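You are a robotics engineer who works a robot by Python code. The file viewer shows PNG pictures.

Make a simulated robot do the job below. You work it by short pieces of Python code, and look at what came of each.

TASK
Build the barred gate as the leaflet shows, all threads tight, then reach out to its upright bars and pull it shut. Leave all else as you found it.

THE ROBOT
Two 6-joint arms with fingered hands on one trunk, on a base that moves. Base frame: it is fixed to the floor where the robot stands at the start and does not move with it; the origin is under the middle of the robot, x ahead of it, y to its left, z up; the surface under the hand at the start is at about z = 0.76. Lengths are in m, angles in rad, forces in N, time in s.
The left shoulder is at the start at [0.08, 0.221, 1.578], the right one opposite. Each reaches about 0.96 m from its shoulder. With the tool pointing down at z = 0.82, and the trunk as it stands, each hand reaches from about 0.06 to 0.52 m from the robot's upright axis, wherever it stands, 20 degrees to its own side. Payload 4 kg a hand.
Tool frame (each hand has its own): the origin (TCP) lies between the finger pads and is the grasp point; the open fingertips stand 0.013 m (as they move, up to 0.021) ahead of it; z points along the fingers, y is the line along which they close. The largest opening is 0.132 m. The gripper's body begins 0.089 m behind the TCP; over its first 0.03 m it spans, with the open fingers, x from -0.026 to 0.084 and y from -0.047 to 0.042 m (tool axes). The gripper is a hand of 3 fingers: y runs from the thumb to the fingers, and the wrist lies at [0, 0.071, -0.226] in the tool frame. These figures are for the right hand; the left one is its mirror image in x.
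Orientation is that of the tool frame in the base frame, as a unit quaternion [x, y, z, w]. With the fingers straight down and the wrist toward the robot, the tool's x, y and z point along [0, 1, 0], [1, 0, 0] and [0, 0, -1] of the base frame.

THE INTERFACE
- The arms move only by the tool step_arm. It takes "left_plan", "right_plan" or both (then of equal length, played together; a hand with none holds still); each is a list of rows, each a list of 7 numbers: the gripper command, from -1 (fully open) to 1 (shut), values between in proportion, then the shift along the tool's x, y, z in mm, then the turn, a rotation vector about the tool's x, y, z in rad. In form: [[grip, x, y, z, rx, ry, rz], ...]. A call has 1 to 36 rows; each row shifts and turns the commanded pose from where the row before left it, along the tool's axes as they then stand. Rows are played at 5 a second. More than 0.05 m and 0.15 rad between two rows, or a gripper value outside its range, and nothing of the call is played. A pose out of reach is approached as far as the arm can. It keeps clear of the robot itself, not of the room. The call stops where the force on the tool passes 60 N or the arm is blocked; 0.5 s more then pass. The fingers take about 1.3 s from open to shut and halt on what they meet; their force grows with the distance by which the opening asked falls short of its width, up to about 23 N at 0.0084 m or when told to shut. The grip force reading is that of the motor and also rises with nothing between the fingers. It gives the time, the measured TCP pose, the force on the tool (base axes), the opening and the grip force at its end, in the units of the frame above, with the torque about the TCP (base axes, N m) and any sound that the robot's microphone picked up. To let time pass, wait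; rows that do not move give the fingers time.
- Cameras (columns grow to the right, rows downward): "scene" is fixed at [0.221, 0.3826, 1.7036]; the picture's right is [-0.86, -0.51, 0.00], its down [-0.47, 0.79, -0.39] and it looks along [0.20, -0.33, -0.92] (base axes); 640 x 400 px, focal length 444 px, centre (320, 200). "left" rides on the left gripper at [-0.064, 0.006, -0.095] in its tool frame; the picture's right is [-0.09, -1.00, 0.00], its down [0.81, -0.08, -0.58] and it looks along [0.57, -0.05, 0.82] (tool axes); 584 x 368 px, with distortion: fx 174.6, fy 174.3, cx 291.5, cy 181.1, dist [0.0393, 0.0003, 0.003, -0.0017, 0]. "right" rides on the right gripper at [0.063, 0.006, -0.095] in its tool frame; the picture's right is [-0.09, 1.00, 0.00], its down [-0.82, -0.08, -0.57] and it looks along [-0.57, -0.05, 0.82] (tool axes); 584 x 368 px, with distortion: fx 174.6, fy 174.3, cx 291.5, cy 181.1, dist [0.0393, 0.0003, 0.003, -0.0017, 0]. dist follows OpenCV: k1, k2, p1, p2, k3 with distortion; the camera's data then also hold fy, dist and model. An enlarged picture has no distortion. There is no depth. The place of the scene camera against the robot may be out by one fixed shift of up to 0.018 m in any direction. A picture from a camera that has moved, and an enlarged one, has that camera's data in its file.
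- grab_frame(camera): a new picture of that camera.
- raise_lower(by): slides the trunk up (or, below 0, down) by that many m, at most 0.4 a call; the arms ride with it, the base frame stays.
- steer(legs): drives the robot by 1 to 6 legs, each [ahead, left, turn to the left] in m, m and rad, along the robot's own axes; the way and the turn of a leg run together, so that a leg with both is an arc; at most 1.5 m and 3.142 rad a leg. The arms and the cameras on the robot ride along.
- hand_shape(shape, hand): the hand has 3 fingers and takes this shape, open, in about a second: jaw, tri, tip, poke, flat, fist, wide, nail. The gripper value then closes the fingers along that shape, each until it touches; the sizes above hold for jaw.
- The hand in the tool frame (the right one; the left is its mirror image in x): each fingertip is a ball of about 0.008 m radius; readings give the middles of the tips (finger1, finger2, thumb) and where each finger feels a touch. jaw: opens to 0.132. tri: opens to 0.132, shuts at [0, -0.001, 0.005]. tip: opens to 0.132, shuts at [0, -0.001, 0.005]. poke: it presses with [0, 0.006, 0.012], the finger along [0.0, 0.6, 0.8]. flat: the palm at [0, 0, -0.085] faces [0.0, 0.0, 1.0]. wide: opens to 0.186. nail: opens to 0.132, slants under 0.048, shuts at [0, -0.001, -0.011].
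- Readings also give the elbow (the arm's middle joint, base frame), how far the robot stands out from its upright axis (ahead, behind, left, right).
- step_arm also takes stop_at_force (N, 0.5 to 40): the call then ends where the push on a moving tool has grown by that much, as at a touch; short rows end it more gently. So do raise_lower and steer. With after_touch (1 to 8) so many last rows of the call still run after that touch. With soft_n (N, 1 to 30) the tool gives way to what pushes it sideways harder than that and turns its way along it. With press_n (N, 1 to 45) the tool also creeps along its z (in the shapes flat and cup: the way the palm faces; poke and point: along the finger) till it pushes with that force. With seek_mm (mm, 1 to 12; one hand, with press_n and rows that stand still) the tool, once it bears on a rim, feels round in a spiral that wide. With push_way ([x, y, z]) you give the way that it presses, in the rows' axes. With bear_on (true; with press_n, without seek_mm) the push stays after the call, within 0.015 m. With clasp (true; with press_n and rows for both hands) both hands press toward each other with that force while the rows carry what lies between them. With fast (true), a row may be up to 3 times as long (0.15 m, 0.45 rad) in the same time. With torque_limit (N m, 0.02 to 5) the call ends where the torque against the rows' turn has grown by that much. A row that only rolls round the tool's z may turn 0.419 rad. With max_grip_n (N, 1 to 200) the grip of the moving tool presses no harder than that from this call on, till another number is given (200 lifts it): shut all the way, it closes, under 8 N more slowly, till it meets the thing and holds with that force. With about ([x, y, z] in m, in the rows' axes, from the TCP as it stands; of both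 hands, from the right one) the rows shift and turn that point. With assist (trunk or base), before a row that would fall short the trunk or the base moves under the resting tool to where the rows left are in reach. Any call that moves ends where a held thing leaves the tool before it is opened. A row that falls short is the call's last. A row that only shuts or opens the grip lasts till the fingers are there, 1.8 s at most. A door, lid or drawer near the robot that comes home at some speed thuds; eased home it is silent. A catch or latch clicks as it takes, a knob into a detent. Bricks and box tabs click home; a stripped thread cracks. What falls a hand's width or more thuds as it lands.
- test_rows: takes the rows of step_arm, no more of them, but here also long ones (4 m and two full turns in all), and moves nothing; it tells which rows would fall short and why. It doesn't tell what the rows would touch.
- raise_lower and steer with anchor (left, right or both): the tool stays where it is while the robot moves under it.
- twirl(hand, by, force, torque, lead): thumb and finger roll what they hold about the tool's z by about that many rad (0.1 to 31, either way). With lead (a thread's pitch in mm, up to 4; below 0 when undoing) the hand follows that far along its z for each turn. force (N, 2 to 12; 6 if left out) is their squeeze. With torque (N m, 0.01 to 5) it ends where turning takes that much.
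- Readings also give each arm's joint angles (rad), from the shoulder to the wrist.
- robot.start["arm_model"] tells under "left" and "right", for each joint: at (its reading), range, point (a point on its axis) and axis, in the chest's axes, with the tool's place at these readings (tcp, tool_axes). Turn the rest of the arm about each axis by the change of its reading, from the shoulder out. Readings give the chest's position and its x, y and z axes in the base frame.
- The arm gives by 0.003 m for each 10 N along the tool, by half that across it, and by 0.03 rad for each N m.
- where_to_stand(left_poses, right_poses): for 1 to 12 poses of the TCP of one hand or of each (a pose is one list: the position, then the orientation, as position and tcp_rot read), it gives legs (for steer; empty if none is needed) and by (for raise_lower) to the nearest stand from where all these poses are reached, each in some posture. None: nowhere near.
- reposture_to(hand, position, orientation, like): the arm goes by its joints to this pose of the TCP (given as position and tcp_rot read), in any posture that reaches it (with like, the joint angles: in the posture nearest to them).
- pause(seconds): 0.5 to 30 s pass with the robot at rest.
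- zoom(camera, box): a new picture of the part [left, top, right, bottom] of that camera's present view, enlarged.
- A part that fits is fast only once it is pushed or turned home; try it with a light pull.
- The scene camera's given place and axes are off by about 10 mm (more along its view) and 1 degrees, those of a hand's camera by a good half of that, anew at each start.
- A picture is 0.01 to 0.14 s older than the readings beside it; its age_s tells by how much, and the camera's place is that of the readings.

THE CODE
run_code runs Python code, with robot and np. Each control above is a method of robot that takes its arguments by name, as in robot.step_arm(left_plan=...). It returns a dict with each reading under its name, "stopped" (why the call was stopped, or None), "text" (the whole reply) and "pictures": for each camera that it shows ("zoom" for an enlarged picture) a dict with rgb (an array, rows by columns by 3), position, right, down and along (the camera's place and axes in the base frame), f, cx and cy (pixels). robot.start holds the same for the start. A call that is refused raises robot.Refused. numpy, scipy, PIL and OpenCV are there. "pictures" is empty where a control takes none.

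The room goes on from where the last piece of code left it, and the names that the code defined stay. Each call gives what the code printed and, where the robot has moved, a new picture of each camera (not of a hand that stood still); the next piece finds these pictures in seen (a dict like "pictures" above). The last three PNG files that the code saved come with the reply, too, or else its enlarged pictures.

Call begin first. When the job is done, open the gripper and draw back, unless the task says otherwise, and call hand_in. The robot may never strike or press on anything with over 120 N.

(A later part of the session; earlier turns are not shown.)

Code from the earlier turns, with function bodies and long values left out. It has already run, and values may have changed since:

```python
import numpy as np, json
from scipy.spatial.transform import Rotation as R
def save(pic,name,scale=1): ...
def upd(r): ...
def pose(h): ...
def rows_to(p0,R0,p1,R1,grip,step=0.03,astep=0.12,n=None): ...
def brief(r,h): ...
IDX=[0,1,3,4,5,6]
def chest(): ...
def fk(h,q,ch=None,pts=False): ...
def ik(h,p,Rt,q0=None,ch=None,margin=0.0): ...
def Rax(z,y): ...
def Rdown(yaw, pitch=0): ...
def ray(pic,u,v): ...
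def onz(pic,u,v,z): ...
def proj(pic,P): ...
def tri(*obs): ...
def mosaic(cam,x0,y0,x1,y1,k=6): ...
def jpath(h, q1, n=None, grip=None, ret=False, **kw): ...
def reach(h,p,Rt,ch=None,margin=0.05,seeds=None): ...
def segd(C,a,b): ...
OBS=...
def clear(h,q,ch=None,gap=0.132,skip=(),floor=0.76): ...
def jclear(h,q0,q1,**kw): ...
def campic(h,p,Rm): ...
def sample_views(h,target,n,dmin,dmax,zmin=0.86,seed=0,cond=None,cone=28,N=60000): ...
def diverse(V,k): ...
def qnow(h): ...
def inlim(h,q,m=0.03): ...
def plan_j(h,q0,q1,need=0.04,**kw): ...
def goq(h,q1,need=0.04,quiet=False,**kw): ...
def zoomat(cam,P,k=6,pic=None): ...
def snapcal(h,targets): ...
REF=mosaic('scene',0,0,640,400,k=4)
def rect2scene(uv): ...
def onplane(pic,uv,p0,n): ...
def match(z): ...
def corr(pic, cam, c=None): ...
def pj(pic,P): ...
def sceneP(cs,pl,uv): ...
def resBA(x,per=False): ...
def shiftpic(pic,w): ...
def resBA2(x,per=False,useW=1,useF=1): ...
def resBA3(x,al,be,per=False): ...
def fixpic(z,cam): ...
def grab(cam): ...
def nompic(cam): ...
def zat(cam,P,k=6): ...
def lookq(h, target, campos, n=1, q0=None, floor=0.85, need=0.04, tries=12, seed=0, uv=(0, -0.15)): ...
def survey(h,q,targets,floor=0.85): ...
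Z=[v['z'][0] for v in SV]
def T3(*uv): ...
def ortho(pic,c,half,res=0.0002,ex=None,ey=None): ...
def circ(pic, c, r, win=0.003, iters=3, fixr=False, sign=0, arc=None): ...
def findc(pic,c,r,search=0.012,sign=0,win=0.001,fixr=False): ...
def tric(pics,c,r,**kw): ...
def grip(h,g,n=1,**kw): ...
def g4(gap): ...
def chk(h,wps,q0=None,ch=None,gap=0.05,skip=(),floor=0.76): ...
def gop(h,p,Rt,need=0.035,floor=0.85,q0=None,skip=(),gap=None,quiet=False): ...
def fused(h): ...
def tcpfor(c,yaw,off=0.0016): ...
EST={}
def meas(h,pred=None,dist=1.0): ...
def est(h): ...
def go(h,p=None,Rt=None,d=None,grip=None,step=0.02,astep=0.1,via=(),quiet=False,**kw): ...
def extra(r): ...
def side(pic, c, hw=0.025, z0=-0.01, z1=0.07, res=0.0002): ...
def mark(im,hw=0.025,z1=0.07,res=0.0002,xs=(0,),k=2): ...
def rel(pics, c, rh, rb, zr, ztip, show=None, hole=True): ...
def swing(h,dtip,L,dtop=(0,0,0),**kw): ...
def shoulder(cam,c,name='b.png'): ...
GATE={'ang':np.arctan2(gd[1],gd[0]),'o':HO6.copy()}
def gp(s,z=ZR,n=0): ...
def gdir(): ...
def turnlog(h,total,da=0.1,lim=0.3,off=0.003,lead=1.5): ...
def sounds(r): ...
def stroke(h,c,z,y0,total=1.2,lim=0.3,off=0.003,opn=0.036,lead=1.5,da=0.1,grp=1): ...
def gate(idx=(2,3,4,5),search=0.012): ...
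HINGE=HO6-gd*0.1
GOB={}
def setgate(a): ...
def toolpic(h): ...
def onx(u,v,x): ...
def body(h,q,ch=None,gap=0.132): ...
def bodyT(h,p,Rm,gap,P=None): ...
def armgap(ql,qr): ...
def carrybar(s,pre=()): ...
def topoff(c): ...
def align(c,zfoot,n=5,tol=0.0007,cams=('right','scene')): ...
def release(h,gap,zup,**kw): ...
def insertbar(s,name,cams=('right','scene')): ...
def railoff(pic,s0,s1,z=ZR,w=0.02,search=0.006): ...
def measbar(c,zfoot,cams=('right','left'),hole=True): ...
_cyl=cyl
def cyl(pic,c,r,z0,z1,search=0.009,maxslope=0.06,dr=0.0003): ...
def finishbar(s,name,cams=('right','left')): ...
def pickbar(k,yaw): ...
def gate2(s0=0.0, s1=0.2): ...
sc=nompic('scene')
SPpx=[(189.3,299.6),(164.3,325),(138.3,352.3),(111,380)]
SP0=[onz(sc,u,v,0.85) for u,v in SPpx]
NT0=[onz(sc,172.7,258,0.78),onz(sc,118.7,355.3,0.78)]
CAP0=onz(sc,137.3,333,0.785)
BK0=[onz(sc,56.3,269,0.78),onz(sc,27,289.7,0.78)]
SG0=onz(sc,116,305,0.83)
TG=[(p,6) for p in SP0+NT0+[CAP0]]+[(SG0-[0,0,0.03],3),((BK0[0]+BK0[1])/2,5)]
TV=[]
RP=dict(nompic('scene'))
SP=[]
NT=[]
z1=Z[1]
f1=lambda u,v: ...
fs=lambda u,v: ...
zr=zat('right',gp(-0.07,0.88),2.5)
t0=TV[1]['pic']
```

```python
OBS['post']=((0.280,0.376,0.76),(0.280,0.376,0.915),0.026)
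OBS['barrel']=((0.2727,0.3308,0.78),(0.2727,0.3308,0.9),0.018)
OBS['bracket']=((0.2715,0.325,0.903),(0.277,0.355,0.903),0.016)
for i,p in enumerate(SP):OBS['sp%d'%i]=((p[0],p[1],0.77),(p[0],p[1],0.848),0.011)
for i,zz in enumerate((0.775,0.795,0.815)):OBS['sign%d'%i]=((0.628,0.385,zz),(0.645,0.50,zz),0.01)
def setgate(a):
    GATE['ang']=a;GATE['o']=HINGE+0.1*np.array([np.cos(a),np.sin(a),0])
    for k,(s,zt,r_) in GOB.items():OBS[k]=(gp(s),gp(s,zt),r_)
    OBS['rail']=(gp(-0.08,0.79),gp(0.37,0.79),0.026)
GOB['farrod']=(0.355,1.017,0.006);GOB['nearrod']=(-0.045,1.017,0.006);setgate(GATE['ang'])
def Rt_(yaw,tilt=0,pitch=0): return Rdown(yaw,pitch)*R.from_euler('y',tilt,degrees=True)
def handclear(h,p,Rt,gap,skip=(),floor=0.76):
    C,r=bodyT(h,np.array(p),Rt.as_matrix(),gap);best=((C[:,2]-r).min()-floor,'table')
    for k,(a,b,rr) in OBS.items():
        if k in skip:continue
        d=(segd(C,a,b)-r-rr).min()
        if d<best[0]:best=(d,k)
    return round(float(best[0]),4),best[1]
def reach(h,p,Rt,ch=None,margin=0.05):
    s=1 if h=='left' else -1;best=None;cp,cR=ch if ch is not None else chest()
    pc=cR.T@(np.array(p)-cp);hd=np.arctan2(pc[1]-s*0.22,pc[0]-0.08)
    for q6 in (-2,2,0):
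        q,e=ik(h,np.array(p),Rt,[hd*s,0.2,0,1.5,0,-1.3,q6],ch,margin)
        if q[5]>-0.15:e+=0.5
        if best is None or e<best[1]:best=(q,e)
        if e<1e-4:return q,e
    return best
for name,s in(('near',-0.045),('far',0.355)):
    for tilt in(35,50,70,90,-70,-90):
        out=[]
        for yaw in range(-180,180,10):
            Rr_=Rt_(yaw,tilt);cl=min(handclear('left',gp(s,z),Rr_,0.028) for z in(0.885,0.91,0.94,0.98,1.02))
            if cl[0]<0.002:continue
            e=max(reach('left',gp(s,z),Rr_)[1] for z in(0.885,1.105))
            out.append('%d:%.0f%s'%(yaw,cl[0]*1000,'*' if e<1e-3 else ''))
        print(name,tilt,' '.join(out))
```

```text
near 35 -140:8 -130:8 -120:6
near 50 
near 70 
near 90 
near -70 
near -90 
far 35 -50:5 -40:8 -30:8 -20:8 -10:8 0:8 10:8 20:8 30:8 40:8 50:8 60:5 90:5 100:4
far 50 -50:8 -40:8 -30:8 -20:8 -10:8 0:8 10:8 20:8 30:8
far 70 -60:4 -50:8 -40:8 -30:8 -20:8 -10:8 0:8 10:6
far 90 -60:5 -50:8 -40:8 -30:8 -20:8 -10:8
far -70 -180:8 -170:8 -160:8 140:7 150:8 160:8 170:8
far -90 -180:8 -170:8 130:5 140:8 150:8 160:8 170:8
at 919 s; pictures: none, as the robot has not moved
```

```python
def chv(dx=0,dy=0,th=0,dz=0):
    return np.array([0.002+dx,dy,1.5775+dz]),R.from_euler('z',th,degrees=True).as_matrix()
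for s,yaw,tilt in((-0.045,-130,35),(-0.045,-120,30),(0.355,-50,35),(0.355,-60,30),(0.355,-70,30),(0.355,-90,30),(0.355,90,35)):
    for z in(0.885,1.0,1.105):
        q,e=reach('left',gp(s,z),Rt_(yaw,tilt));print(s,yaw,tilt,z,q[IDX].round(2),round(e,3),handclear('left',gp(s,z),Rt_(yaw,tilt),0.028))
for name,s in(('near',-0.045),('far',0.355)):
    for tilt in(-30,-40):
        out=[]
        for yaw in range(-180,180,10):
            Rr_=Rt_(yaw,tilt);cl=min(handclear('right',gp(s,z),Rr_,0.028) for z in(0.885,0.91,0.94,0.98,1.02))
            if cl[0]<0.002:continue
            e=max(reach('right',gp(s,z),Rr_)[1] for z in(0.885,1.105))
            out.append('%d:%.0f%s'%(yaw,cl[0]*1000,'*' if e<1e-3 else ''))
        print('R',name,tilt,' '.join(out))
```

```text
-0.045 -130 35 0.885 [ 0.87 -0.58  1.73  0.95 -0.57  2.7 ] 0.0 (0.0079, 'nearrod')
-0.045 -130 35 1.0 [ 0.93 -0.69  2.13  0.75 -0.8   2.95] 0.007 (0.0079, 'nearrod')
-0.045 -130 35 1.105 [ 0.81 -0.72  2.46  0.48 -0.99 -2.95] 0.006 (0.0661, 'nearrod')
-0.045 -120 30 0.885 [ 0.59 -0.62  1.78  0.18 -0.32 -2.64] 0.0 (0.0078, 'nearrod')
-0.045 -120 30 1.0 [ 0.59 -0.74  2.18  0.1  -0.61 -2.55] 0.0 (0.0078, 'nearrod')
-0.045 -120 30 1.105 [ 0.59 -0.77  2.5   0.08 -0.89 -2.51] 0.0 (0.0668, 'nearrod')
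0.355 -50 35 0.885 [-0.78  0.73  0.21 -0.52 -1.62  0.27] 0.032 (0.0049, 'H0')
0.355 -50 35 1.0 [-0.78  0.71  0.53 -0.57 -1.96  0.13] 0.02 (0.0049, 'H0')
0.355 -50 35 1.105 [-0.78  1.05  0.08 -0.55 -1.96  0.19] 0.068 (0.0356, 'H0')
0.355 -60 30 0.885 [-0.76  0.73  0.21 -0.58 -1.56  0.1 ] 0.015 (-0.0037, 'H0')
0.355 -60 30 1.0 [-0.76  0.52  0.89 -0.65 -1.96 -0.18] 0.02 (-0.0037, 'H0')
0.355 -60 30 1.105 [-0.72  0.4   1.28 -0.77 -1.96 -0.42] 0.089 (0.0359, 'H0')
0.355 -70 30 0.885 [-0.78  0.71  0.21 -0.67 -1.5   0.01] 0.001 (-0.012, 'H0')
0.355 -70 30 1.0 [-0.77  0.41  1.11 -0.74 -1.96 -0.39] 0.002 (-0.012, 'H0')
0.355 -70 30 1.105 [-0.74  0.34  1.43 -0.84 -1.96 -0.62] 0.061 (0.037, 'H0')
0.355 -90 30 0.885 [-0.77  0.38  0.81 -0.82 -1.48 -0.4 ] 0.0 (-0.0209, 'H0')
0.355 -90 30 1.0 [-0.77  0.26  1.33 -0.83 -1.76 -0.7 ] 0.0 (-0.0208, 'H0')
0.355 -90 30 1.105 [-0.77  0.28  1.61 -0.9  -1.95 -0.94] 0.0 (0.0407, 'H0')
0.355 90 35 0.885 [-0.32  0.77  0.21  0.87 -1.29  1.73] 0.061 (0.0046, 'leaf3')
0.355 90 35 1.0 [-0.32  0.9   0.21  0.85 -1.48  1.86] 0.007 (0.0078, 'H0')
0.355 90 35 1.105 [-0.31  0.7   0.9   0.88 -1.81  2.24] 0.0 (0.0387, 'H0')
R near -30 40:6 50:3
R near -40 
R far -30 -180:8 -170:8 -160:8 -150:8 -140:8* -130:8* -120:8* -110:8 -100:8 -90:8 -80:8 -70:8 -60:4 150:2* 160:7* 170:8*
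R far -40 -180:8* -170:8 -160:8 -150:8 -140:8* -130:8 -70:7 -60:6 150:5* 160:8* 170:8
at 919 s; pictures: none, as the robot has not moved
```

```python
def ok(h,p,Rt,ch,dzs=(0,)):
    best=9
    for dz in dzs:
        c2=(ch[0]+[0,0,dz],ch[1]);best=min(best,reach(h,p,Rt,c2)[1])
        if best<1e-3:break
    return best
BKc=np.array([0.8215,0.487,0.782])
for dz in(0,-0.15,-0.25,-0.35):
    q,e=reach('left',BKc,Rt_(-108,30),chv(dz=dz));print('pick',dz,q[IDX].round(2),round(e,3),clear('left',q,chv(dz=dz),gap=0.115,floor=0.7))
for tilt in(30,45):
  for th in(0,-20,-40):
    for dx,dy in((0,0),(-0.1,0),(0,-0.12),(-0.1,-0.12),(-0.2,-0.12)):
        ch=chv(dx,dy,th)
        print(tilt,th,dx,dy,'block',[round(ok('left',gp(0.2675,z),Rt_(-55,tilt),ch,(0,-0.12)),3) for z in(0.825,1.09)],'sp',[round(ok('left',gp(0.355,z),Rt_(-47,tilt),ch,(0,-0.12)),3) for z in(0.885,1.105)])
```

```text
pick 0 [ 0.36  0.71  0.21 -1.42 -0.29 -0.75] 0.168 (0.0677, 'sign2')
pick -0.15 [ 0.36  0.85  0.21 -0.97 -0.34 -1.23] 0.074 (0.0349, 'sign2')
pick -0.25 [ 0.36  0.97  0.21 -0.68 -0.43 -1.54] 0.023 (0.0298, 'sign2')
pick -0.35 [ 0.37  0.9   0.64 -0.38 -0.77 -1.89] 0.0 (-0.0015, 'nearrod')
30 0 0 0 block [np.float64(0.008), np.float64(0.102)] sp [np.float64(0.024), np.float64(0.067)]
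30 0 -0.1 0 block [np.float64(0.0), np.float64(0.064)] sp [np.float64(0.025), np.float64(0.009)]
30 0 0 -0.12 block [np.float64(0.0), np.float64(0.063)] sp [np.float64(0.0), np.float64(0.104)]
30 0 -0.1 -0.12 block [np.float64(0.0), np.float64(0.037)] sp [np.float64(0.0), np.float64(0.056)]
30 0 -0.2 -0.12 block [np.float64(0.009), np.float64(0.0)] sp [np.float64(0.044), np.float64(0.009)]
30 -20 0 0 block [np.float64(0.0), np.float64(0.11)] sp [np.float64(0.0), np.float64(0.145)]
30 -20 -0.1 0 block [np.float64(0.0), np.float64(0.083)] sp [np.float64(0.021), np.float64(0.067)]
30 -20 0 -0.12 block [np.float64(0.0), np.float64(0.058)] sp [np.float64(0.0), np.float64(0.11)]
30 -20 -0.1 -0.12 block [np.float64(0.0), np.float64(0.041)] sp [np.float64(0.0), np.float64(0.084)]
30 -20 -0.2 -0.12 block [np.float64(0.0), np.float64(0.015)] sp [np.float64(0.0), np.float64(0.038)]
30 -40 0 0 block [np.float64(0.0), np.float64(0.095)] sp [np.float64(0.008), np.float64(0.142)]
30 -40 -0.1 0 block [np.float64(0.0), np.float64(0.075)] sp [np.float64(0.0), np.float64(0.116)]
30 -40 0 -0.12 block [np.float64(0.0), np.float64(0.03)] sp [np.float64(0.0), np.float64(0.092)]
30 -40 -0.1 -0.12 block [np.float64(0.0), np.float64(0.022)] sp [np.float64(0.0), np.float64(0.077)]
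30 -40 -0.2 -0.12 block [np.float64(0.0), np.float64(0.007)] sp [np.float64(0.0), np.float64(0.051)]
45 0 0 0 block [np.float64(0.008), np.float64(0.087)] sp [np.float64(0.01), np.float64(0.057)]
45 0 -0.1 0 block [np.float64(0.0), np.float64(0.046)] sp [np.float64(0.035), np.float64(0.002)]
45 0 0 -0.12 block [np.float64(0.0), np.float64(0.042)] sp [np.float64(0.003), np.float64(0.086)]
45 0 -0.1 -0.12 block [np.float64(0.0), np.float64(0.012)] sp [np.float64(0.0), np.float64(0.044)]
45 0 -0.2 -0.12 block [np.float64(0.01), np.float64(0.0)] sp [np.float64(0.047), np.float64(0.008)]
45 -20 0 0 block [np.float64(0.0), np.float64(0.098)] sp [np.float64(0.006), np.float64(0.135)]
45 -20 -0.1 0 block [np.float64(0.0), np.float64(0.063)] sp [np.float64(0.01), np.float64(0.058)]
45 -20 0 -0.12 block [np.float64(0.0), np.float64(0.042)] sp [np.float64(0.0), np.float64(0.094)]
45 -20 -0.1 -0.12 block [np.float64(0.0), np.float64(0.016)] sp [np.float64(0.004), np.float64(0.063)]
45 -20 -0.2 -0.12 block [np.float64(0.0), np.float64(0.0)] sp [np.float64(0.0), np.float64(0.021)]
45 -40 0 0 block [np.float64(0.0), np.float64(0.088)] sp [np.float64(0.003), np.float64(0.134)]
45 -40 -0.1 0 block [np.float64(0.0), np.float64(0.057)] sp [np.float64(0.001), np.float64(0.1)]
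45 -40 0 -0.12 block [np.float64(0.0), np.float64(0.019)] sp [np.float64(0.0), np.float64(0.079)]
45 -40 -0.1 -0.12 block [np.float64(0.0), np.float64(0.0)] sp [np.float64(0.0), np.float64(0.055)]
45 -40 -0.2 -0.12 block [np.float64(0.001), np.float64(0.0)] sp [np.float64(0.0), np.float64(0.026)]
at 919 s; pictures: none, as the robot has not moved
```

```python
def at(c,Rt,off=(0,0.0025,0.0045)): return np.array(c,float)-Rt.apply(off)
Rs=Rt_(-120,30)
chk('left',[(at([*SP[0][:2],z],Rs),Rs) for z in(0.9,0.86,0.84,0.9,1.0,1.105)]+[(at(gp(-0.045,z),Rs),Rs) for z in(1.105,1.05,1.0,0.95,0.885)],gap=0.034,skip=('sp0',))
Rb=Rt_(125,-30)
chk('right',[(gp(0.2675,z),Rb) for z in(1.09,1.0,0.9,0.83)],gap=0.108)
```

```text
[0.515 0.365 0.904] [ 0.44 -0.09  1.47 -0.11 -0.54 -2.27] err 0.0 elbow [0.08 0.22 1.2 ] (0.0434, 'sp1')
[0.515 0.365 0.864] [ 0.44 -0.05  1.3  -0.14 -0.41 -2.23] err 0.0 elbow [0.1  0.23 1.2 ] (0.016, 'sp1')
[0.515 0.365 0.844] [ 0.44 -0.02  1.2  -0.16 -0.35 -2.21] err 0.0 elbow [0.11 0.23 1.2 ] (0.0038, 'sp1')
[0.515 0.365 0.904] [ 0.44 -0.09  1.47 -0.11 -0.54 -2.27] err 0.0 elbow [0.08 0.22 1.2 ] (0.0434, 'sp1')
[0.515 0.365 1.004] [ 0.44 -0.13  1.8  -0.07 -0.83 -2.31] err 0.0 elbow [0.07 0.22 1.2 ] (0.128, 'nearrod')
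[0.515 0.365 1.109] [ 0.44 -0.09  2.07 -0.06 -1.14 -2.34] err 0.0 elbow [0.08 0.22 1.2 ] (0.177, 'nearrod')
[0.304 0.289 1.109] [ 0.62 -0.76  2.51  0.1  -0.91 -2.54] err 0.0 elbow [-0.11  0.09  1.28] (0.0709, 'nearrod')
[0.304 0.289 1.054] [ 0.62 -0.76  2.35  0.12 -0.75 -2.57] err 0.0 elbow [-0.11  0.09  1.28] (0.022, 'nearrod')
[0.304 0.289 1.004] [ 0.62 -0.74  2.19  0.14 -0.62 -2.59] err 0.0 elbow [-0.1   0.09  1.27] (0.0104, 'nearrod')
[0.304 0.289 0.954] [ 0.62 -0.7   2.03  0.17 -0.5  -2.63] err 0.0 elbow [-0.09  0.1   1.27] (0.0104, 'nearrod')
[0.304 0.289 0.889] [ 0.62 -0.62  1.8   0.24 -0.34 -2.71] err 0.0 elbow [-0.07  0.11  1.25] (0.0083, 'post')
[0.484 0.03  1.09 ] [-0.73 -0.02  1.94 -0.76 -1.52 -1.37] err 0.0 elbow [ 0.1 -0.2  1.2] (0.0184, 'H1')
[0.484 0.03  1.   ] [-0.73 -0.04  1.7  -0.78 -1.33 -1.19] err 0.0 elbow [ 0.1  -0.21  1.2 ] (0.0075, 'H1')
[0.484 0.03  0.9  ] [-0.73  0.    1.36 -0.86 -1.12 -0.96] err 0.0 elbow [ 0.11 -0.2   1.2 ] (0.0038, 'B2')
[0.484 0.03  0.83 ] [-0.73  0.1   1.02 -0.97 -0.98 -0.73] err 0.0 elbow [ 0.14 -0.17  1.21] (-0.0036, 'rail')
at 919 s; pictures: none, as the robot has not moved
```

```python
def pickspacer(i,Rs,h='left',P=None,zg=0.84):
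    t=(SP[i] if P is None else P).copy();grip(h,g4(0.032))
    gop(h,at([t[0],t[1],0.92],Rs),Rs,need=0.025,floor=0.86,quiet=True)
    go(h,at([t[0],t[1],0.885],Rs),Rs,quiet=True)
    z=zat(h,t,5);f=findc(z,t,0.0065,search=0.004,sign=1,fixr=True);print('top',f[0]-t,f[1:])
    if f[3]>0.6:t=0.5*(t+f[0])
    go(h,at([t[0],t[1],0.87],Rs),Rs,quiet=True)
    r=go(h,at([t[0],t[1],zg+t[2]-0.8537],Rs),Rs,step=0.008,stop_at_force=3);assert not r['stopped']
    r=grip(h,1,5,max_grip_n=200);print(r[h+'_mean force'],r[h+'_finger_gap'],r[h+'_grasp_force'],r.get(h+'_touch'))
    r=go(h,d=[0,0,0.04],step=0.006,stop_at_force=6);assert not r['stopped']
    OBS.pop('sp%d'%i,None)
pickspacer(0,Rt_(-130,30))
p,Rt=est('left')
rows=rows_to(p,Rt,p+[0,0,0.22],Rs,1,n=2)+rows_to(p+[0,0,0.22],Rs,at(gp(-0.045,1.105),Rs),Rs,1,n=3)+rows_to(at(gp(-0.045,1.105),Rs),Rs,at(gp(-0.045,0.885),Rs),Rs,1,n=8)
print(robot.test_rows(left_plan=rows)['text'])
```

```text
top [-0.0011  0.0004  0.    ] (0.0065, 8.165113498787725e-05, 0.9888888888888889)
left t 926.2 p [0.5153 0.3657 0.8435] err mm [ 0.4  0.1 -0.5] rot mrad [ 0. -2. -0.] F [0.2, 0.3, 0.1] M [0.04, 0.02, 0.0] gap 0.0324 gf 0.2 
[-0.59, -0.14, 0.09] 0.0155 22.4 [[-0.009, 0.0096, 0.0075], [0.0085, 0.011, 0.0036], [0.0014, -0.008, 0.0034]]
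left t 930.6 p [0.5151 0.3655 0.8828] err mm [-0.3 -0.1 -0.7] rot mrad [ 0.  1. -0.] F [0.1, -0.1, -0.8] M [-0.01, 0.03, -0.02] gap 0.0149 gf 22.7 
left hand would fall short: row 4, 5, 6, 7, 8, 9, 10, 11, 12, 13 (row 4: the arm would meet the robot's body; short by 0.023 m and 0.0 rad; no clear posture reaches the last pose from here; it does with the base 0.1 m ahead and 0.0 to the left; it does with the tool turned by [0.192, -0.122, 0.122] rad about the base axes; with assist the robot looks for a place from which the rows are in reach)
left fingertips at the last pose, as now bent (base frame): [[0.29, 0.282, 0.879], [0.308, 0.272, 0.892], [0.312, 0.301, 0.887]]
at 931 s; pictures: scene, left, 958_zoom.png
```

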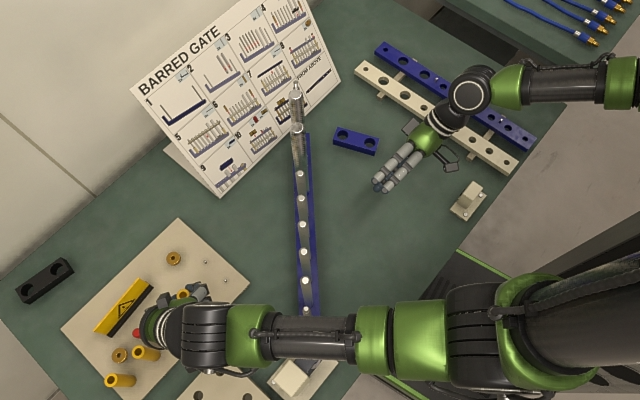

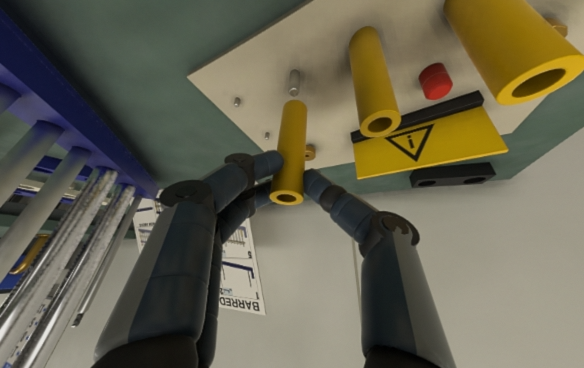

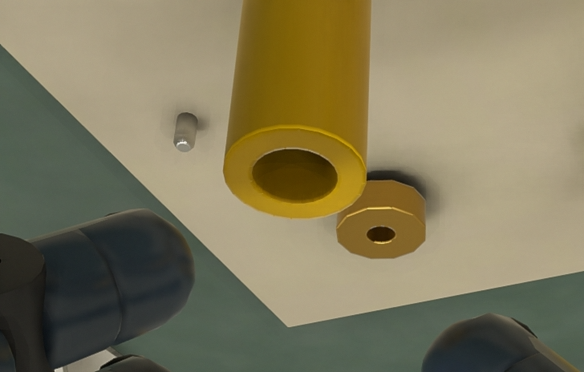

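```python
for dx in(-0.1,-0.14,-0.18):
    ch=chv(dx);print(dx,[reach('left',at(gp(-0.045,z),Rs),Rs,ch)[0][IDX].round(2) for z in(1.105,0.885)])
go('left',at([0.52,0.37,1.125],Rs),Rs,step=0.02)
def drive(legs,**kw):
    r=upd(robot.steer(legs=legs,**kw));EST.clear();print('base',r['robot x, y, heading'],r.get('stopped') or '',sounds(r));return r
r=drive([[-0.15,0,0]]);brief(r,'left');brief(r,'right');print(r['chest position'])
```

```text
-0.1 [array([ 0.33, -0.46,  2.37, -0.15, -1.08, -2.21]), array([ 0.33, -0.41,  1.69, -0.31, -0.46, -2.01])]
-0.14 [array([ 0.27, -0.34,  2.29, -0.19, -1.13, -2.17]), array([ 0.27, -0.31,  1.62, -0.37, -0.51, -1.92])]
-0.18 [array([ 0.23, -0.23,  2.21, -0.22, -1.16, -2.13]), array([ 0.23, -0.22,  1.54, -0.41, -0.54, -1.87])]
left t 933.7 p [0.5201 0.3732 1.1285] err mm [ 0.8 -0.1 -0.4] rot mrad [ 4.  2. -7.] F [0.5, -0.5, -0.2] M [-0.02, 0.04, -0.03] gap 0.0148 gf 23.0 
base [-0.1508, 0.0009, -0.0]  []
left t 935.9 p [0.3716 0.3734 1.1291] q [ 0.933 -0.251  0.249  0.067] F [0.1, 0.8, -0.7] M [0.01, -0.02, 0.0] gap 0.0149 gf 23.0  
right t 935.9 p [ 0.1746 -0.0013  0.8941] q [0.02  0.813 0.564 0.146] F [0.3, -0.1, 0.2] M [0.0, 0.05, 0.01] gap 0.131 gf 0.0  
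[-0.1461, 0.0005, 1.5776]
at 936 s; pictures: scene, right, left
```

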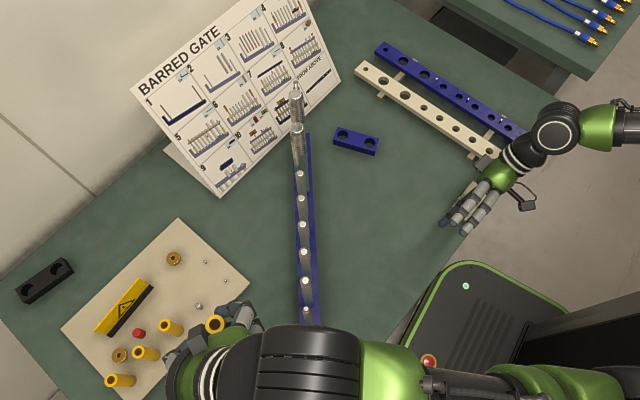

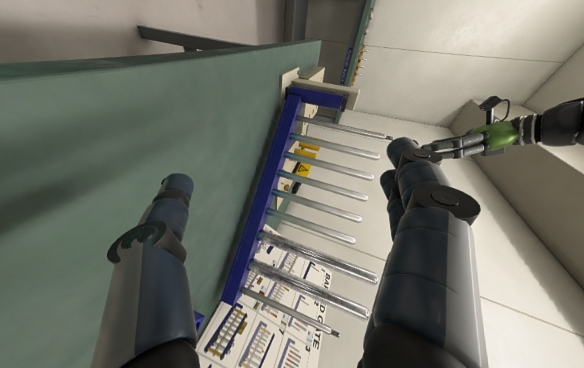

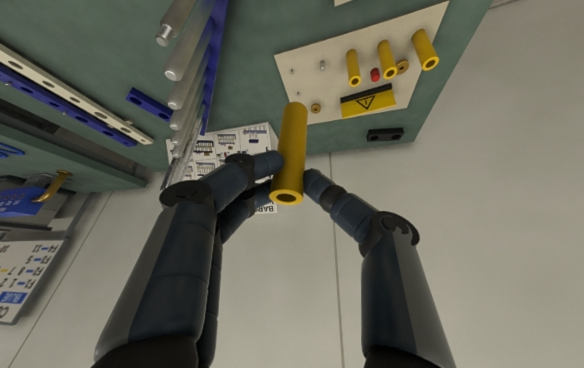

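```python
gate2(0.1,0.2)
rodN=gp(-0.045,1.021)
qR=lookq('right',rodN-[0,0,0.02],np.array((0.16,0.04,1.03)),floor=0.80,need=0.03,tries=25,uv=(0,-0.3));print(qR,fk('right',qR)[0])
goq('right',qR,floor=0.80)
go('left',at([*rodN[:2],1.112],Rs),Rs,step=0.015);go('left',at([*rodN[:2],1.108],Rs),Rs)
zr=zat('right',rodN+[0,0,0.02],4);zl=zat('left',rodN+[0,0,0.01],4)
save(np.hstack([mark(side(z,rodN,z0=-0.05,z1=0.06)[0],z1=0.06,xs=(-0.011,0,0.011)) for z in(zr,zl)]),'a.png',0.8)
```

```text
gate -54.94 moved mm -0.2 0.02
[-0.4949 -0.2251  0.      1.6727  0.5689 -0.9062 -1.2051] [0.2418 0.1206 1.023 ]
right t 937.8 p [0.2382 0.1212 1.0223] q [0.    0.758 0.639 0.135] F [0.6, 0.4, -0.2] M [0.04, 0.03, 0.01] gap 0.131 gf 0.0  
left t 939.9 p [0.3032 0.2892 1.1156] err mm [-0.4  0.1 -0.3] rot mrad [ 1. -2.  1.] F [-0.5, -0.3, 1.1] M [0.0, 0.04, 0.01] gap 0.0157 gf 22.6 
left t 940.4 p [0.3035 0.289  1.112 ] err mm [-0.1 -0.1  0.1] rot mrad [ 0. -1.  0.] F [0.4, -0.2, -0.8] M [0.01, 0.0, 0.01] gap 0.0157 gf 23.1
at 940 s; pictures: scene, right, left, a.png
```

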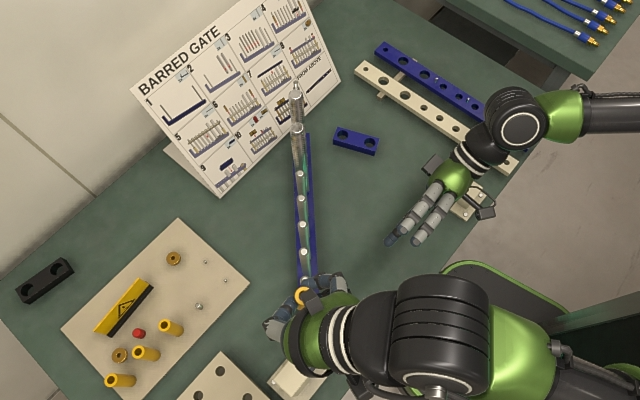

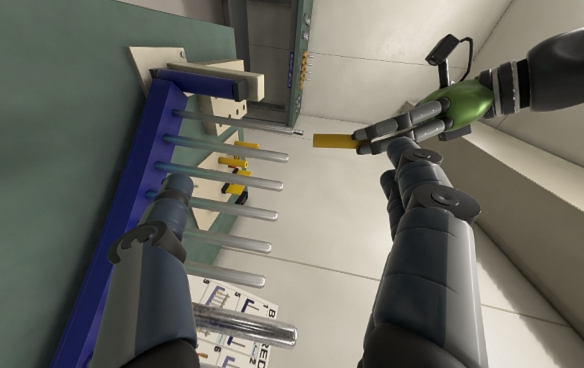

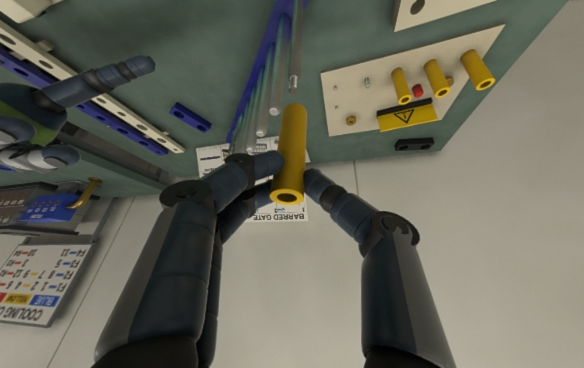

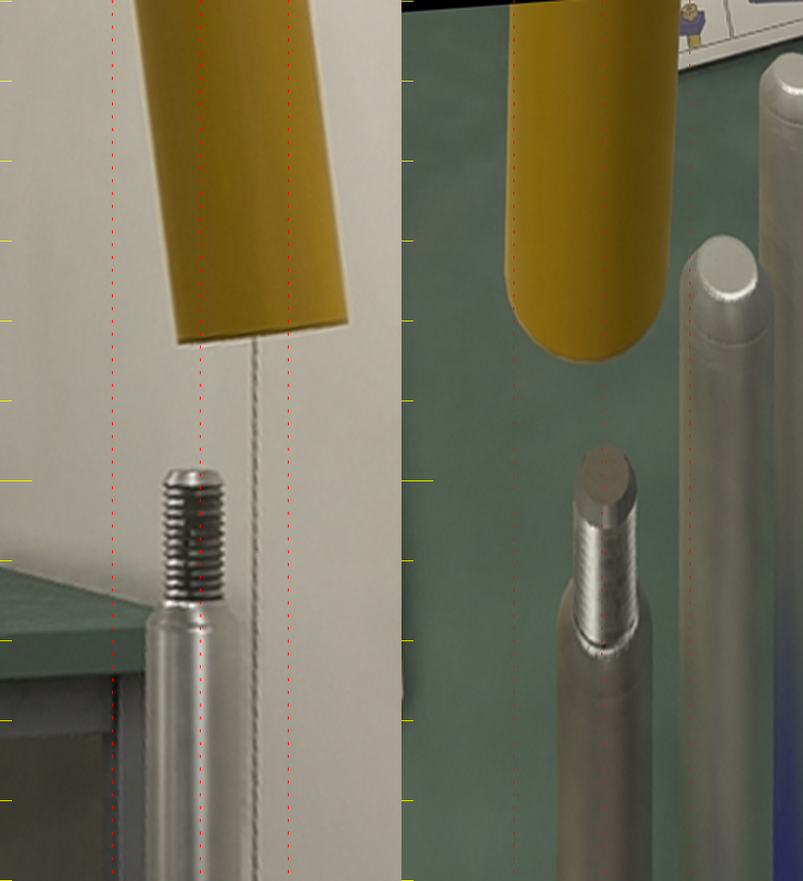

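```python
def ycyl(pic,c,z0,z1):
    # yellow cylinder by colour: offset at c.z and slope
    res=0.0001;im,ex=side(pic,c,0.03,z0,z1,res);im=im.astype(float);m=(im[...,0]-im[...,2])/(im[...,0]+im[...,2]+10)>0.45
    zs=(round(z1/res)-np.arange(im.shape[0]))*res;mid=[];zz=[];w=[]
    for row,z_ in zip(m,zs):
        i=np.flatnonzero(np.diff(np.r_[0,row,0]));
        if len(i)<2:continue
        a,b=i[::2],i[1::2];k=(b-a).argmax()
        if 195<b[k]-a[k]<250:mid.append(((a[k]+b[k]-1)/2-300)*res);zz.append(z_);w.append(b[k]-a[k])
    s,o=np.polyfit(zz,mid,1);return o,s,ex,len(zz)
def meassp(rod,zfoot,cams=('right','left')):
    A=[];b=[];sl=[];ims=[];txt=''
    for k in cams:
        p=zat(k,rod+[0,0,0.015],6 if k=='scene' else 3)
        m=_cyl(p,rod,0.006,-0.05,-0.024,0.004,0.01,0.0003);ro=m['mid']
        o,s,ex,n=ycyl(p,rod,zfoot+0.008,zfoot+0.045);o=o+s*zfoot-ro
        txt+=' | %s rod %.1f off %.1f slope %.3f n %d'%(k,ro*1000,o*1000,s,n);A.append(ex[:2]);b.append(o);sl.append(s)
        ims.append(mark(side(p,rod,z0=-0.05,z1=0.06)[0],z1=0.06,xs=(ro-0.011,ro,ro+0.011)))
    save(np.hstack(ims),'a.png',0.6)
    d=np.linalg.lstsq(np.array(A),np.array(b),rcond=None)[0];s=np.linalg.lstsq(np.array(A),np.array(sl),rcond=None)[0]
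    print(txt,'=>',(d*1000).round(1),s.round(3));return np.r_[d,0],np.r_[s,0]
rodN[2]=1.0225
d,s=meassp(rodN,0.017)
L=0.073
swing('left',-d,L,dtop=-(d+s*L),astep=0.03)
d,s=meassp(rodN,0.017)
```

```text
| right rod 0.8 off 6.9 slope -0.124 n 371 | left rod 0.3 off -2.5 slope 0.031 n 321 => [ 7.4 -1. ] [-0.127  0.03 ]
left t 941.9 p [0.3057 0.2877 1.1115] err mm [ 0.3 -0.2 -0.5] rot mrad [ 1. -0.  0.] F [0.2, -0.3, 0.1] M [0.0, 0.01, -0.01] gap 0.0157 gf 22.8 
 | right rod 1.0 off 0.8 slope -0.011 n 371 | left rod 0.6 off -0.4 slope -0.000 n 371 => [ 0.9 -0. ] [-0.01   0.005]
at 942 s; pictures: scene, left, a.png
```

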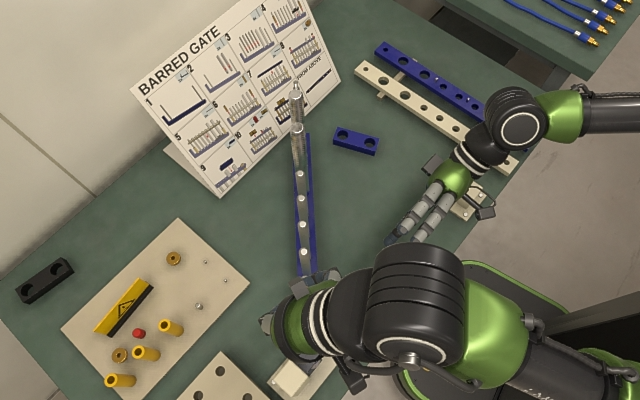

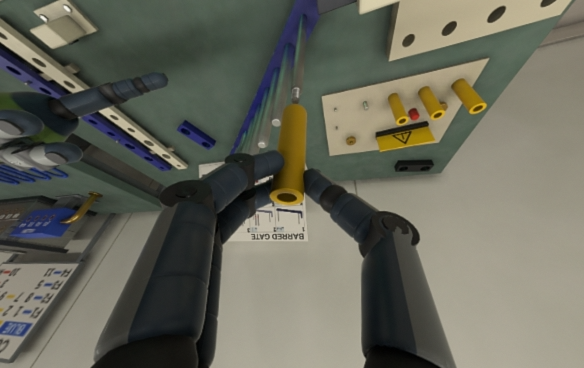

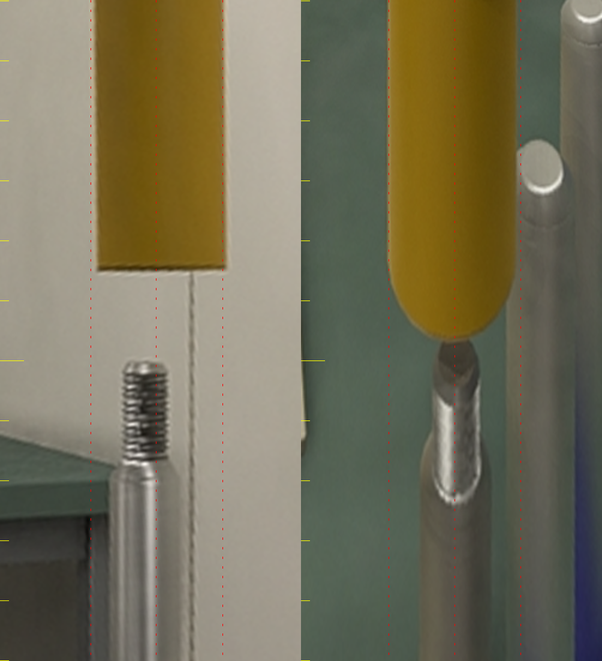

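```python
def meassp(rod,zfoot,cams=('right','left'),own='left'):
    A=[];b=[];sl=[];ims=[];txt=''
    for k in cams:
        p=zat(k,rod+[0,0,0.015],6 if k=='scene' else 3)
        m=_cyl(p,rod,0.006,-0.06,-0.028,0.003,0.004,0.0003) if k in(own,'scene') else _cyl(p,rod,0.0037,-0.014,-0.003,0.003,0.0,0.0003);ro=m['mid']
        o,s,ex,n=ycyl(p,rod,zfoot+0.008,zfoot+0.045);o=o+s*zfoot-ro
        txt+=' | %s rod %.1f off %.1f slope %.3f n %d'%(k,ro*1000,o*1000,s,n);A.append(ex[:2]);b.append(o);sl.append(s)
        ims.append(mark(side(p,rod,z0=-0.05,z1=0.06)[0],z1=0.06,xs=(ro-0.011,ro,ro+0.011)))
    save(np.hstack(ims),'a.png',0.6)
    d=np.linalg.lstsq(np.array(A),np.array(b),rcond=None)[0];s=np.linalg.lstsq(np.array(A),np.array(sl),rcond=None)[0]
    print(txt,'=>',(d*1000).round(1),s.round(3));return np.r_[d,0],np.r_[s,0]
d,s=meassp(rodN,0.015)
swing('left',-d,L,dtop=-(d+s*L)+[0,0,-0.008],astep=0.03,step=0.004)
d,s=meassp(rodN,0.007);assert np.linalg.norm(d)<0.0015
swing('left',-d,L,dtop=-(d+s*L),astep=0.03,quiet=True)
r=go('left',d=[0,0,-0.085],step=0.004,stop_at_force=3)
save(np.rot90(zat('right',rodN,2)['rgb']),'b.png')
```

```text
| right rod -0.9 off 2.7 slope -0.011 n 371 | left rod 0.6 off -0.4 slope 0.000 n 371 => [ 2.6 -0.9] [-0.01   0.005]
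left t 943.1 p [0.304  0.2885 1.1038] err mm [0.2 0.3 0.3] rot mrad [0. 0. 0.] F [-0.1, 0.6, -0.8] M [-0.02, -0.01, -0.05] gap 0.0157 gf 23.4 
 | right rod -0.9 off -0.0 slope 0.001 n 371 | left rod -0.5 off 0.1 slope -0.001 n 371 => [-0.1 -0.1] [0.002 0.   ]
left t 948.4 p [0.3033 0.2883 1.0187] err mm [-0.8 -0.5 -0.3] rot mrad [-0.  2. -0.] F [0.6, 0.5, -0.4] M [-0.02, 0.0, -0.02] gap 0.0158 gf 23.2
at 948 s; pictures: scene, left, a.png, b.png
```

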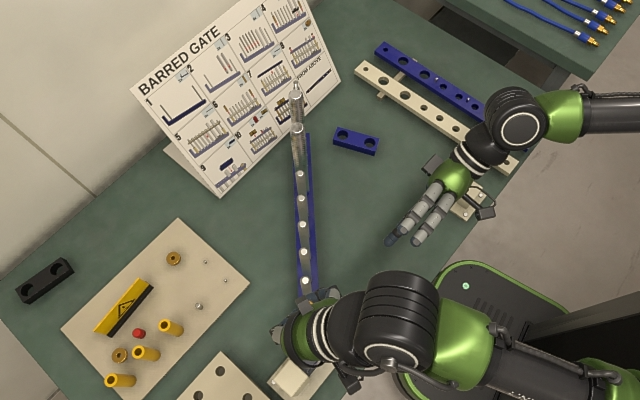

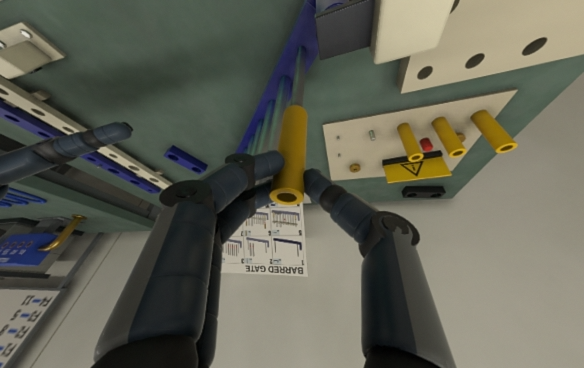

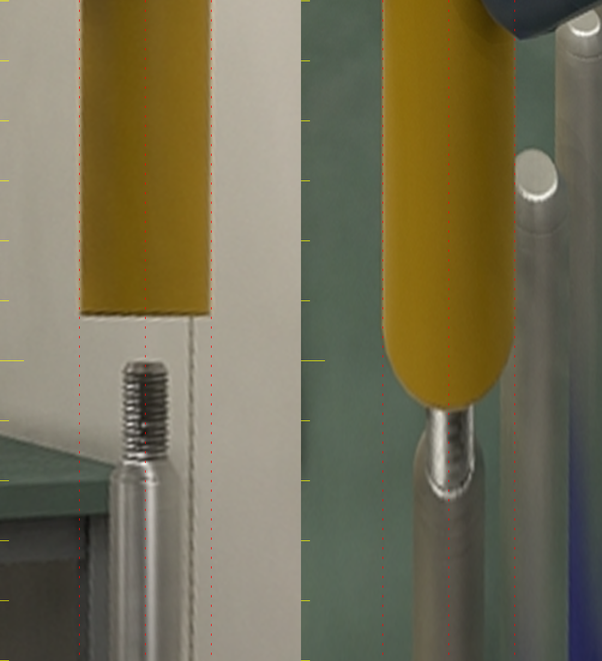

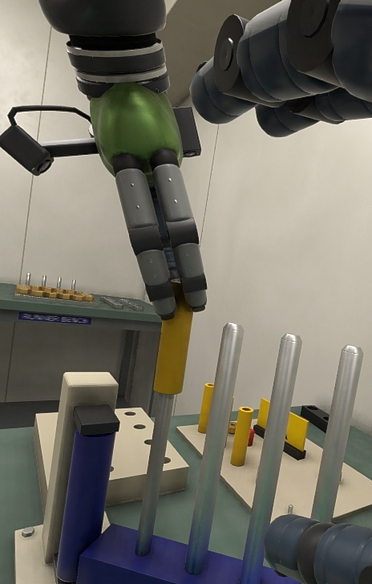

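```python
p,Rt=est('left');print(np.degrees(np.arccos(-Rt.apply([0,0,1])[2])))
gpt=p+Rt.apply([0,0.0025,0.0045])
r=go('left',at(gpt,Rs),Rs,astep=0.02)
zr=zat('right',rodN+[0,0,0.06],1.8)
im,_=side(zr,rodN,hw=0.14,z0=-0.12,z1=0.2,res=0.0004);save(mark(im,hw=0.14,z1=0.2,res=0.0004,xs=(-0.007,0.005),k=1),'b.png',1.3)
```

```text
22.250683886530833
left t 950.3 p [0.302  0.2883 1.0177] err mm [-0.7 -0.1 -0.8] rot mrad [ 2.  2. -0.] F [-0.1, -0.3, 0.0] M [0.04, 0.14, -0.05] gap 0.0142 gf 16.1
at 950 s; pictures: scene, left, b.png
```

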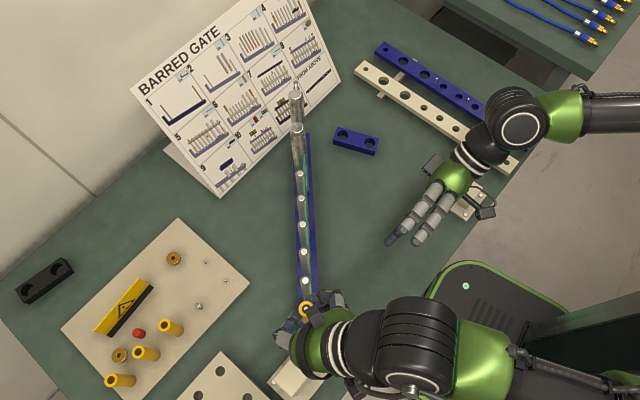

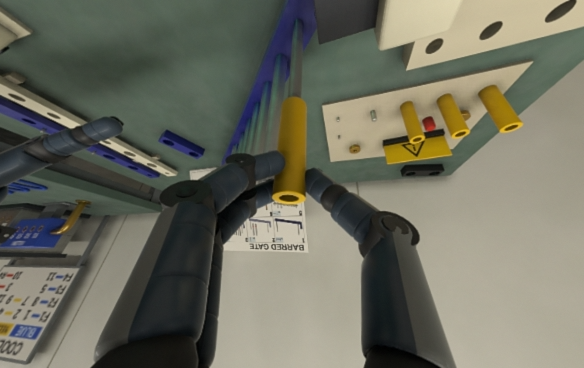

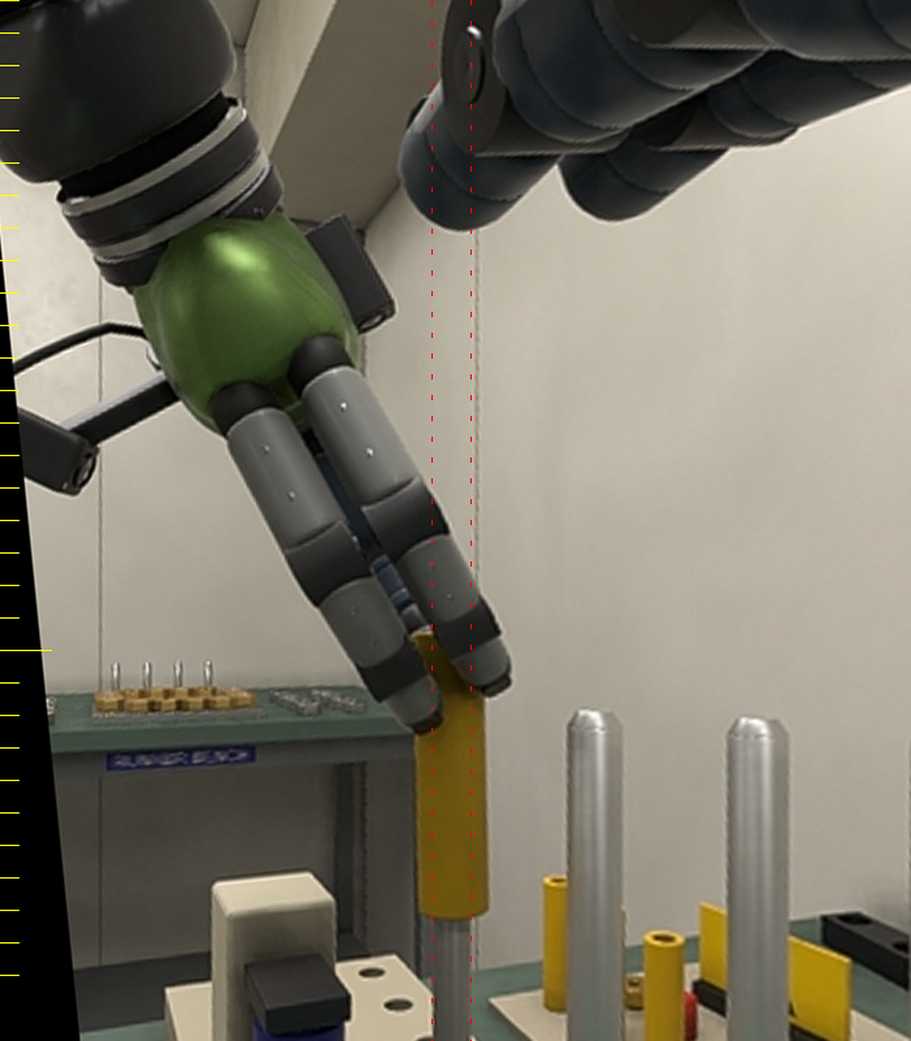

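```python
r=go('left',at([0.3040,0.2868,0.97],Rs),Rs,step=0.005,stop_at_force=4)
if not r['stopped']: r=go('left',d=[0,0,-0.095],step=0.004,stop_at_force=4);print(sounds(r))
zr=zat('right',gp(-0.045,0.89),1.8)
im,_=side(zr,gp(-0.045),hw=0.14,z0=-0.02,z1=0.25,res=0.0004);save(mark(im,hw=0.14,z1=0.25,res=0.0004,xs=(),k=1),'b.png',1.3)
```

```text
left t 952.8 p [0.303  0.2893 0.9742] err mm [-0.3 -0.8  0.3] rot mrad [-1. -2. -0.] F [-0.7, -2.4, 0.6] M [-0.06, 0.15, 0.03] gap 0.0144 gf 23.4 
left t 958.4 p [0.303  0.2883 0.8842] err mm [-0.  -1.   4.9] rot mrad [1. 0. 0.] F [1.7, -1.3, 0.4] M [0.0, 0.14, 0.0] gap 0.0144 gf 23.4 stopped in row 24 (left hand): the force on the tool changed by as much as was asked; the commanded pose now lies on the row's line, as far along as the tool got
[]
at 958 s; pictures: scene, left, b.png
```

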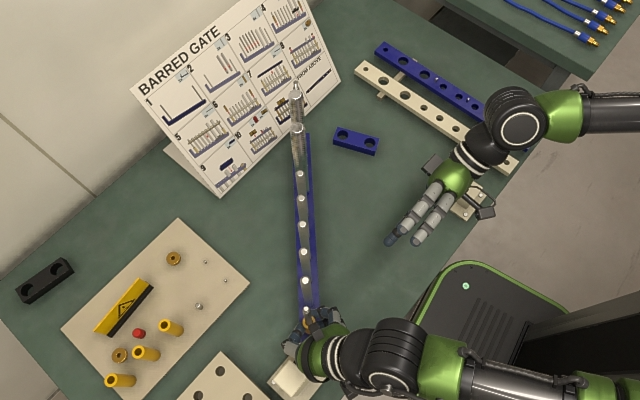

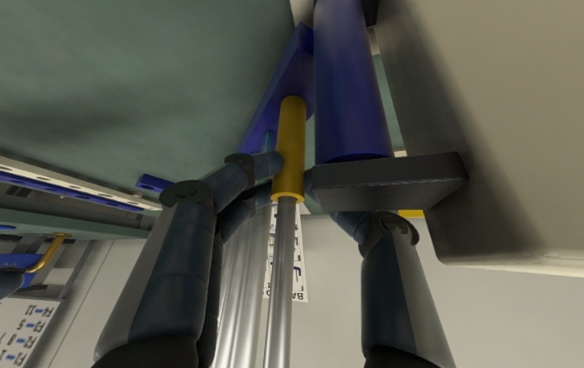

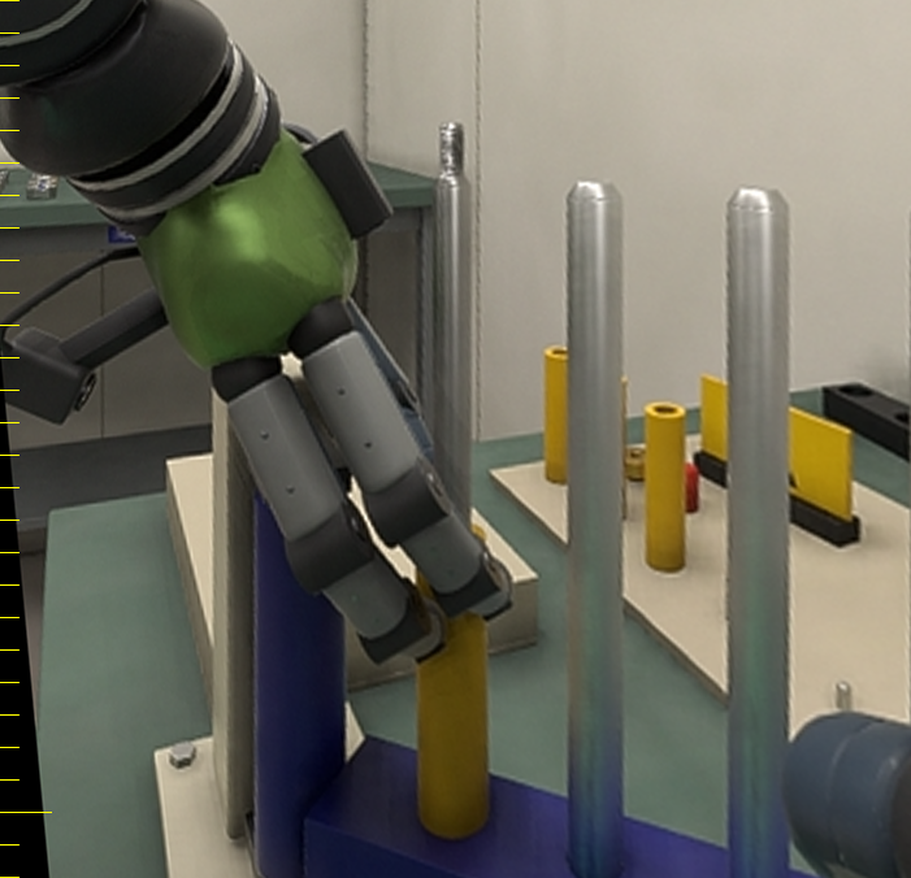

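```python
r=go('left',d=[0,0,-0.003],step=0.001,stop_at_force=5,quiet=True);print(sounds(r))
release('left',0.031,1.08,stop_at_force=5)
GOB['nearsp']=(-0.045,0.89,0.011)
BH=[]
for c0 in BK0:
    c0=onz(sc,*proj(sc,c0),0.785)
    c,e,rs,obs=tric([RP,TV[1]['z'][8]],c0,0.013,search=0.008);print(c,e,np.array(rs));BH.append(c)
for zz in(0.78,0.785,0.79):
    a,b=[findc(RP,onz(sc,*proj(sc,c0),zz),0.013,search=0.005) for c0 in BK0];print(zz,a[0],b[0],a[1:],b[1:],np.linalg.norm(a[0]-b[0]))
# block corners from the ortho picture at z=0.778: top and bottom of the near edges
o=lambda u,v:np.array([0.82-(v-325)*0.0002,0.486-(u-325)*0.0002,0.778])
for top,bot in(((54,320),(77,398)),((540,473),(550,546))):
    B=onz(RP,*pj(RP,o(*bot)[None])[0],0.76);oo,dd=ray(RP,*pj(RP,o(*top)[None])[0]);t=(B[:2]-oo[:2])@dd[:2]/(dd[:2]@dd[:2]);print('corner',B,oo+t*dd)
```

```text
[]
left t 970.0 p [0.302  0.2886 1.0809] err mm [-0.4 -0.   0.9] rot mrad [0. 1. 0.] F [-0.7, -0.4, -0.9] M [-0.01, 0.0, 0.03] gap 0.0333 gf 0.0 
[] []
[0.8087 0.4548 0.785 ] [0.0006, 0.0006] [26.02 26.28]
[0.8273 0.5166 0.7866] [0.0007, 0.0007] [25.89 25.86]
0.78 [0.8112 0.4552 0.78  ] [0.8311 0.5173 0.78  ] (np.float64(0.01308232989518348), 0.00015253138809627047, 0.8333333333333334) (np.float64(0.013037075410701962), 0.00015024866788585647, 0.8777777777777778) 0.06518663537030484
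0.785 [0.8079 0.4546 0.785 ] [0.8277 0.5165 0.785 ] (np.float64(0.013045371637928505), 0.00015353776877439763, 0.8555555555555555) (np.float64(0.01295767184354579), 0.00014695992335124532, 0.8666666666666667) 0.06490873494309071
0.79 [0.8047 0.4541 0.79  ] [0.8242 0.5156 0.79  ] (np.float64(0.012915777137156699), 0.00015349186629765935, 0.8444444444444444) (np.float64(0.012877315759057303), 0.00014761446354356178, 0.8666666666666667) 0.06451081541368417
corner [0.8171 0.5391 0.76  ] [0.8171 0.539  0.7838]
corner [0.7869 0.4426 0.76  ] [0.7869 0.4425 0.7835]
at 970 s; pictures: scene, left
```

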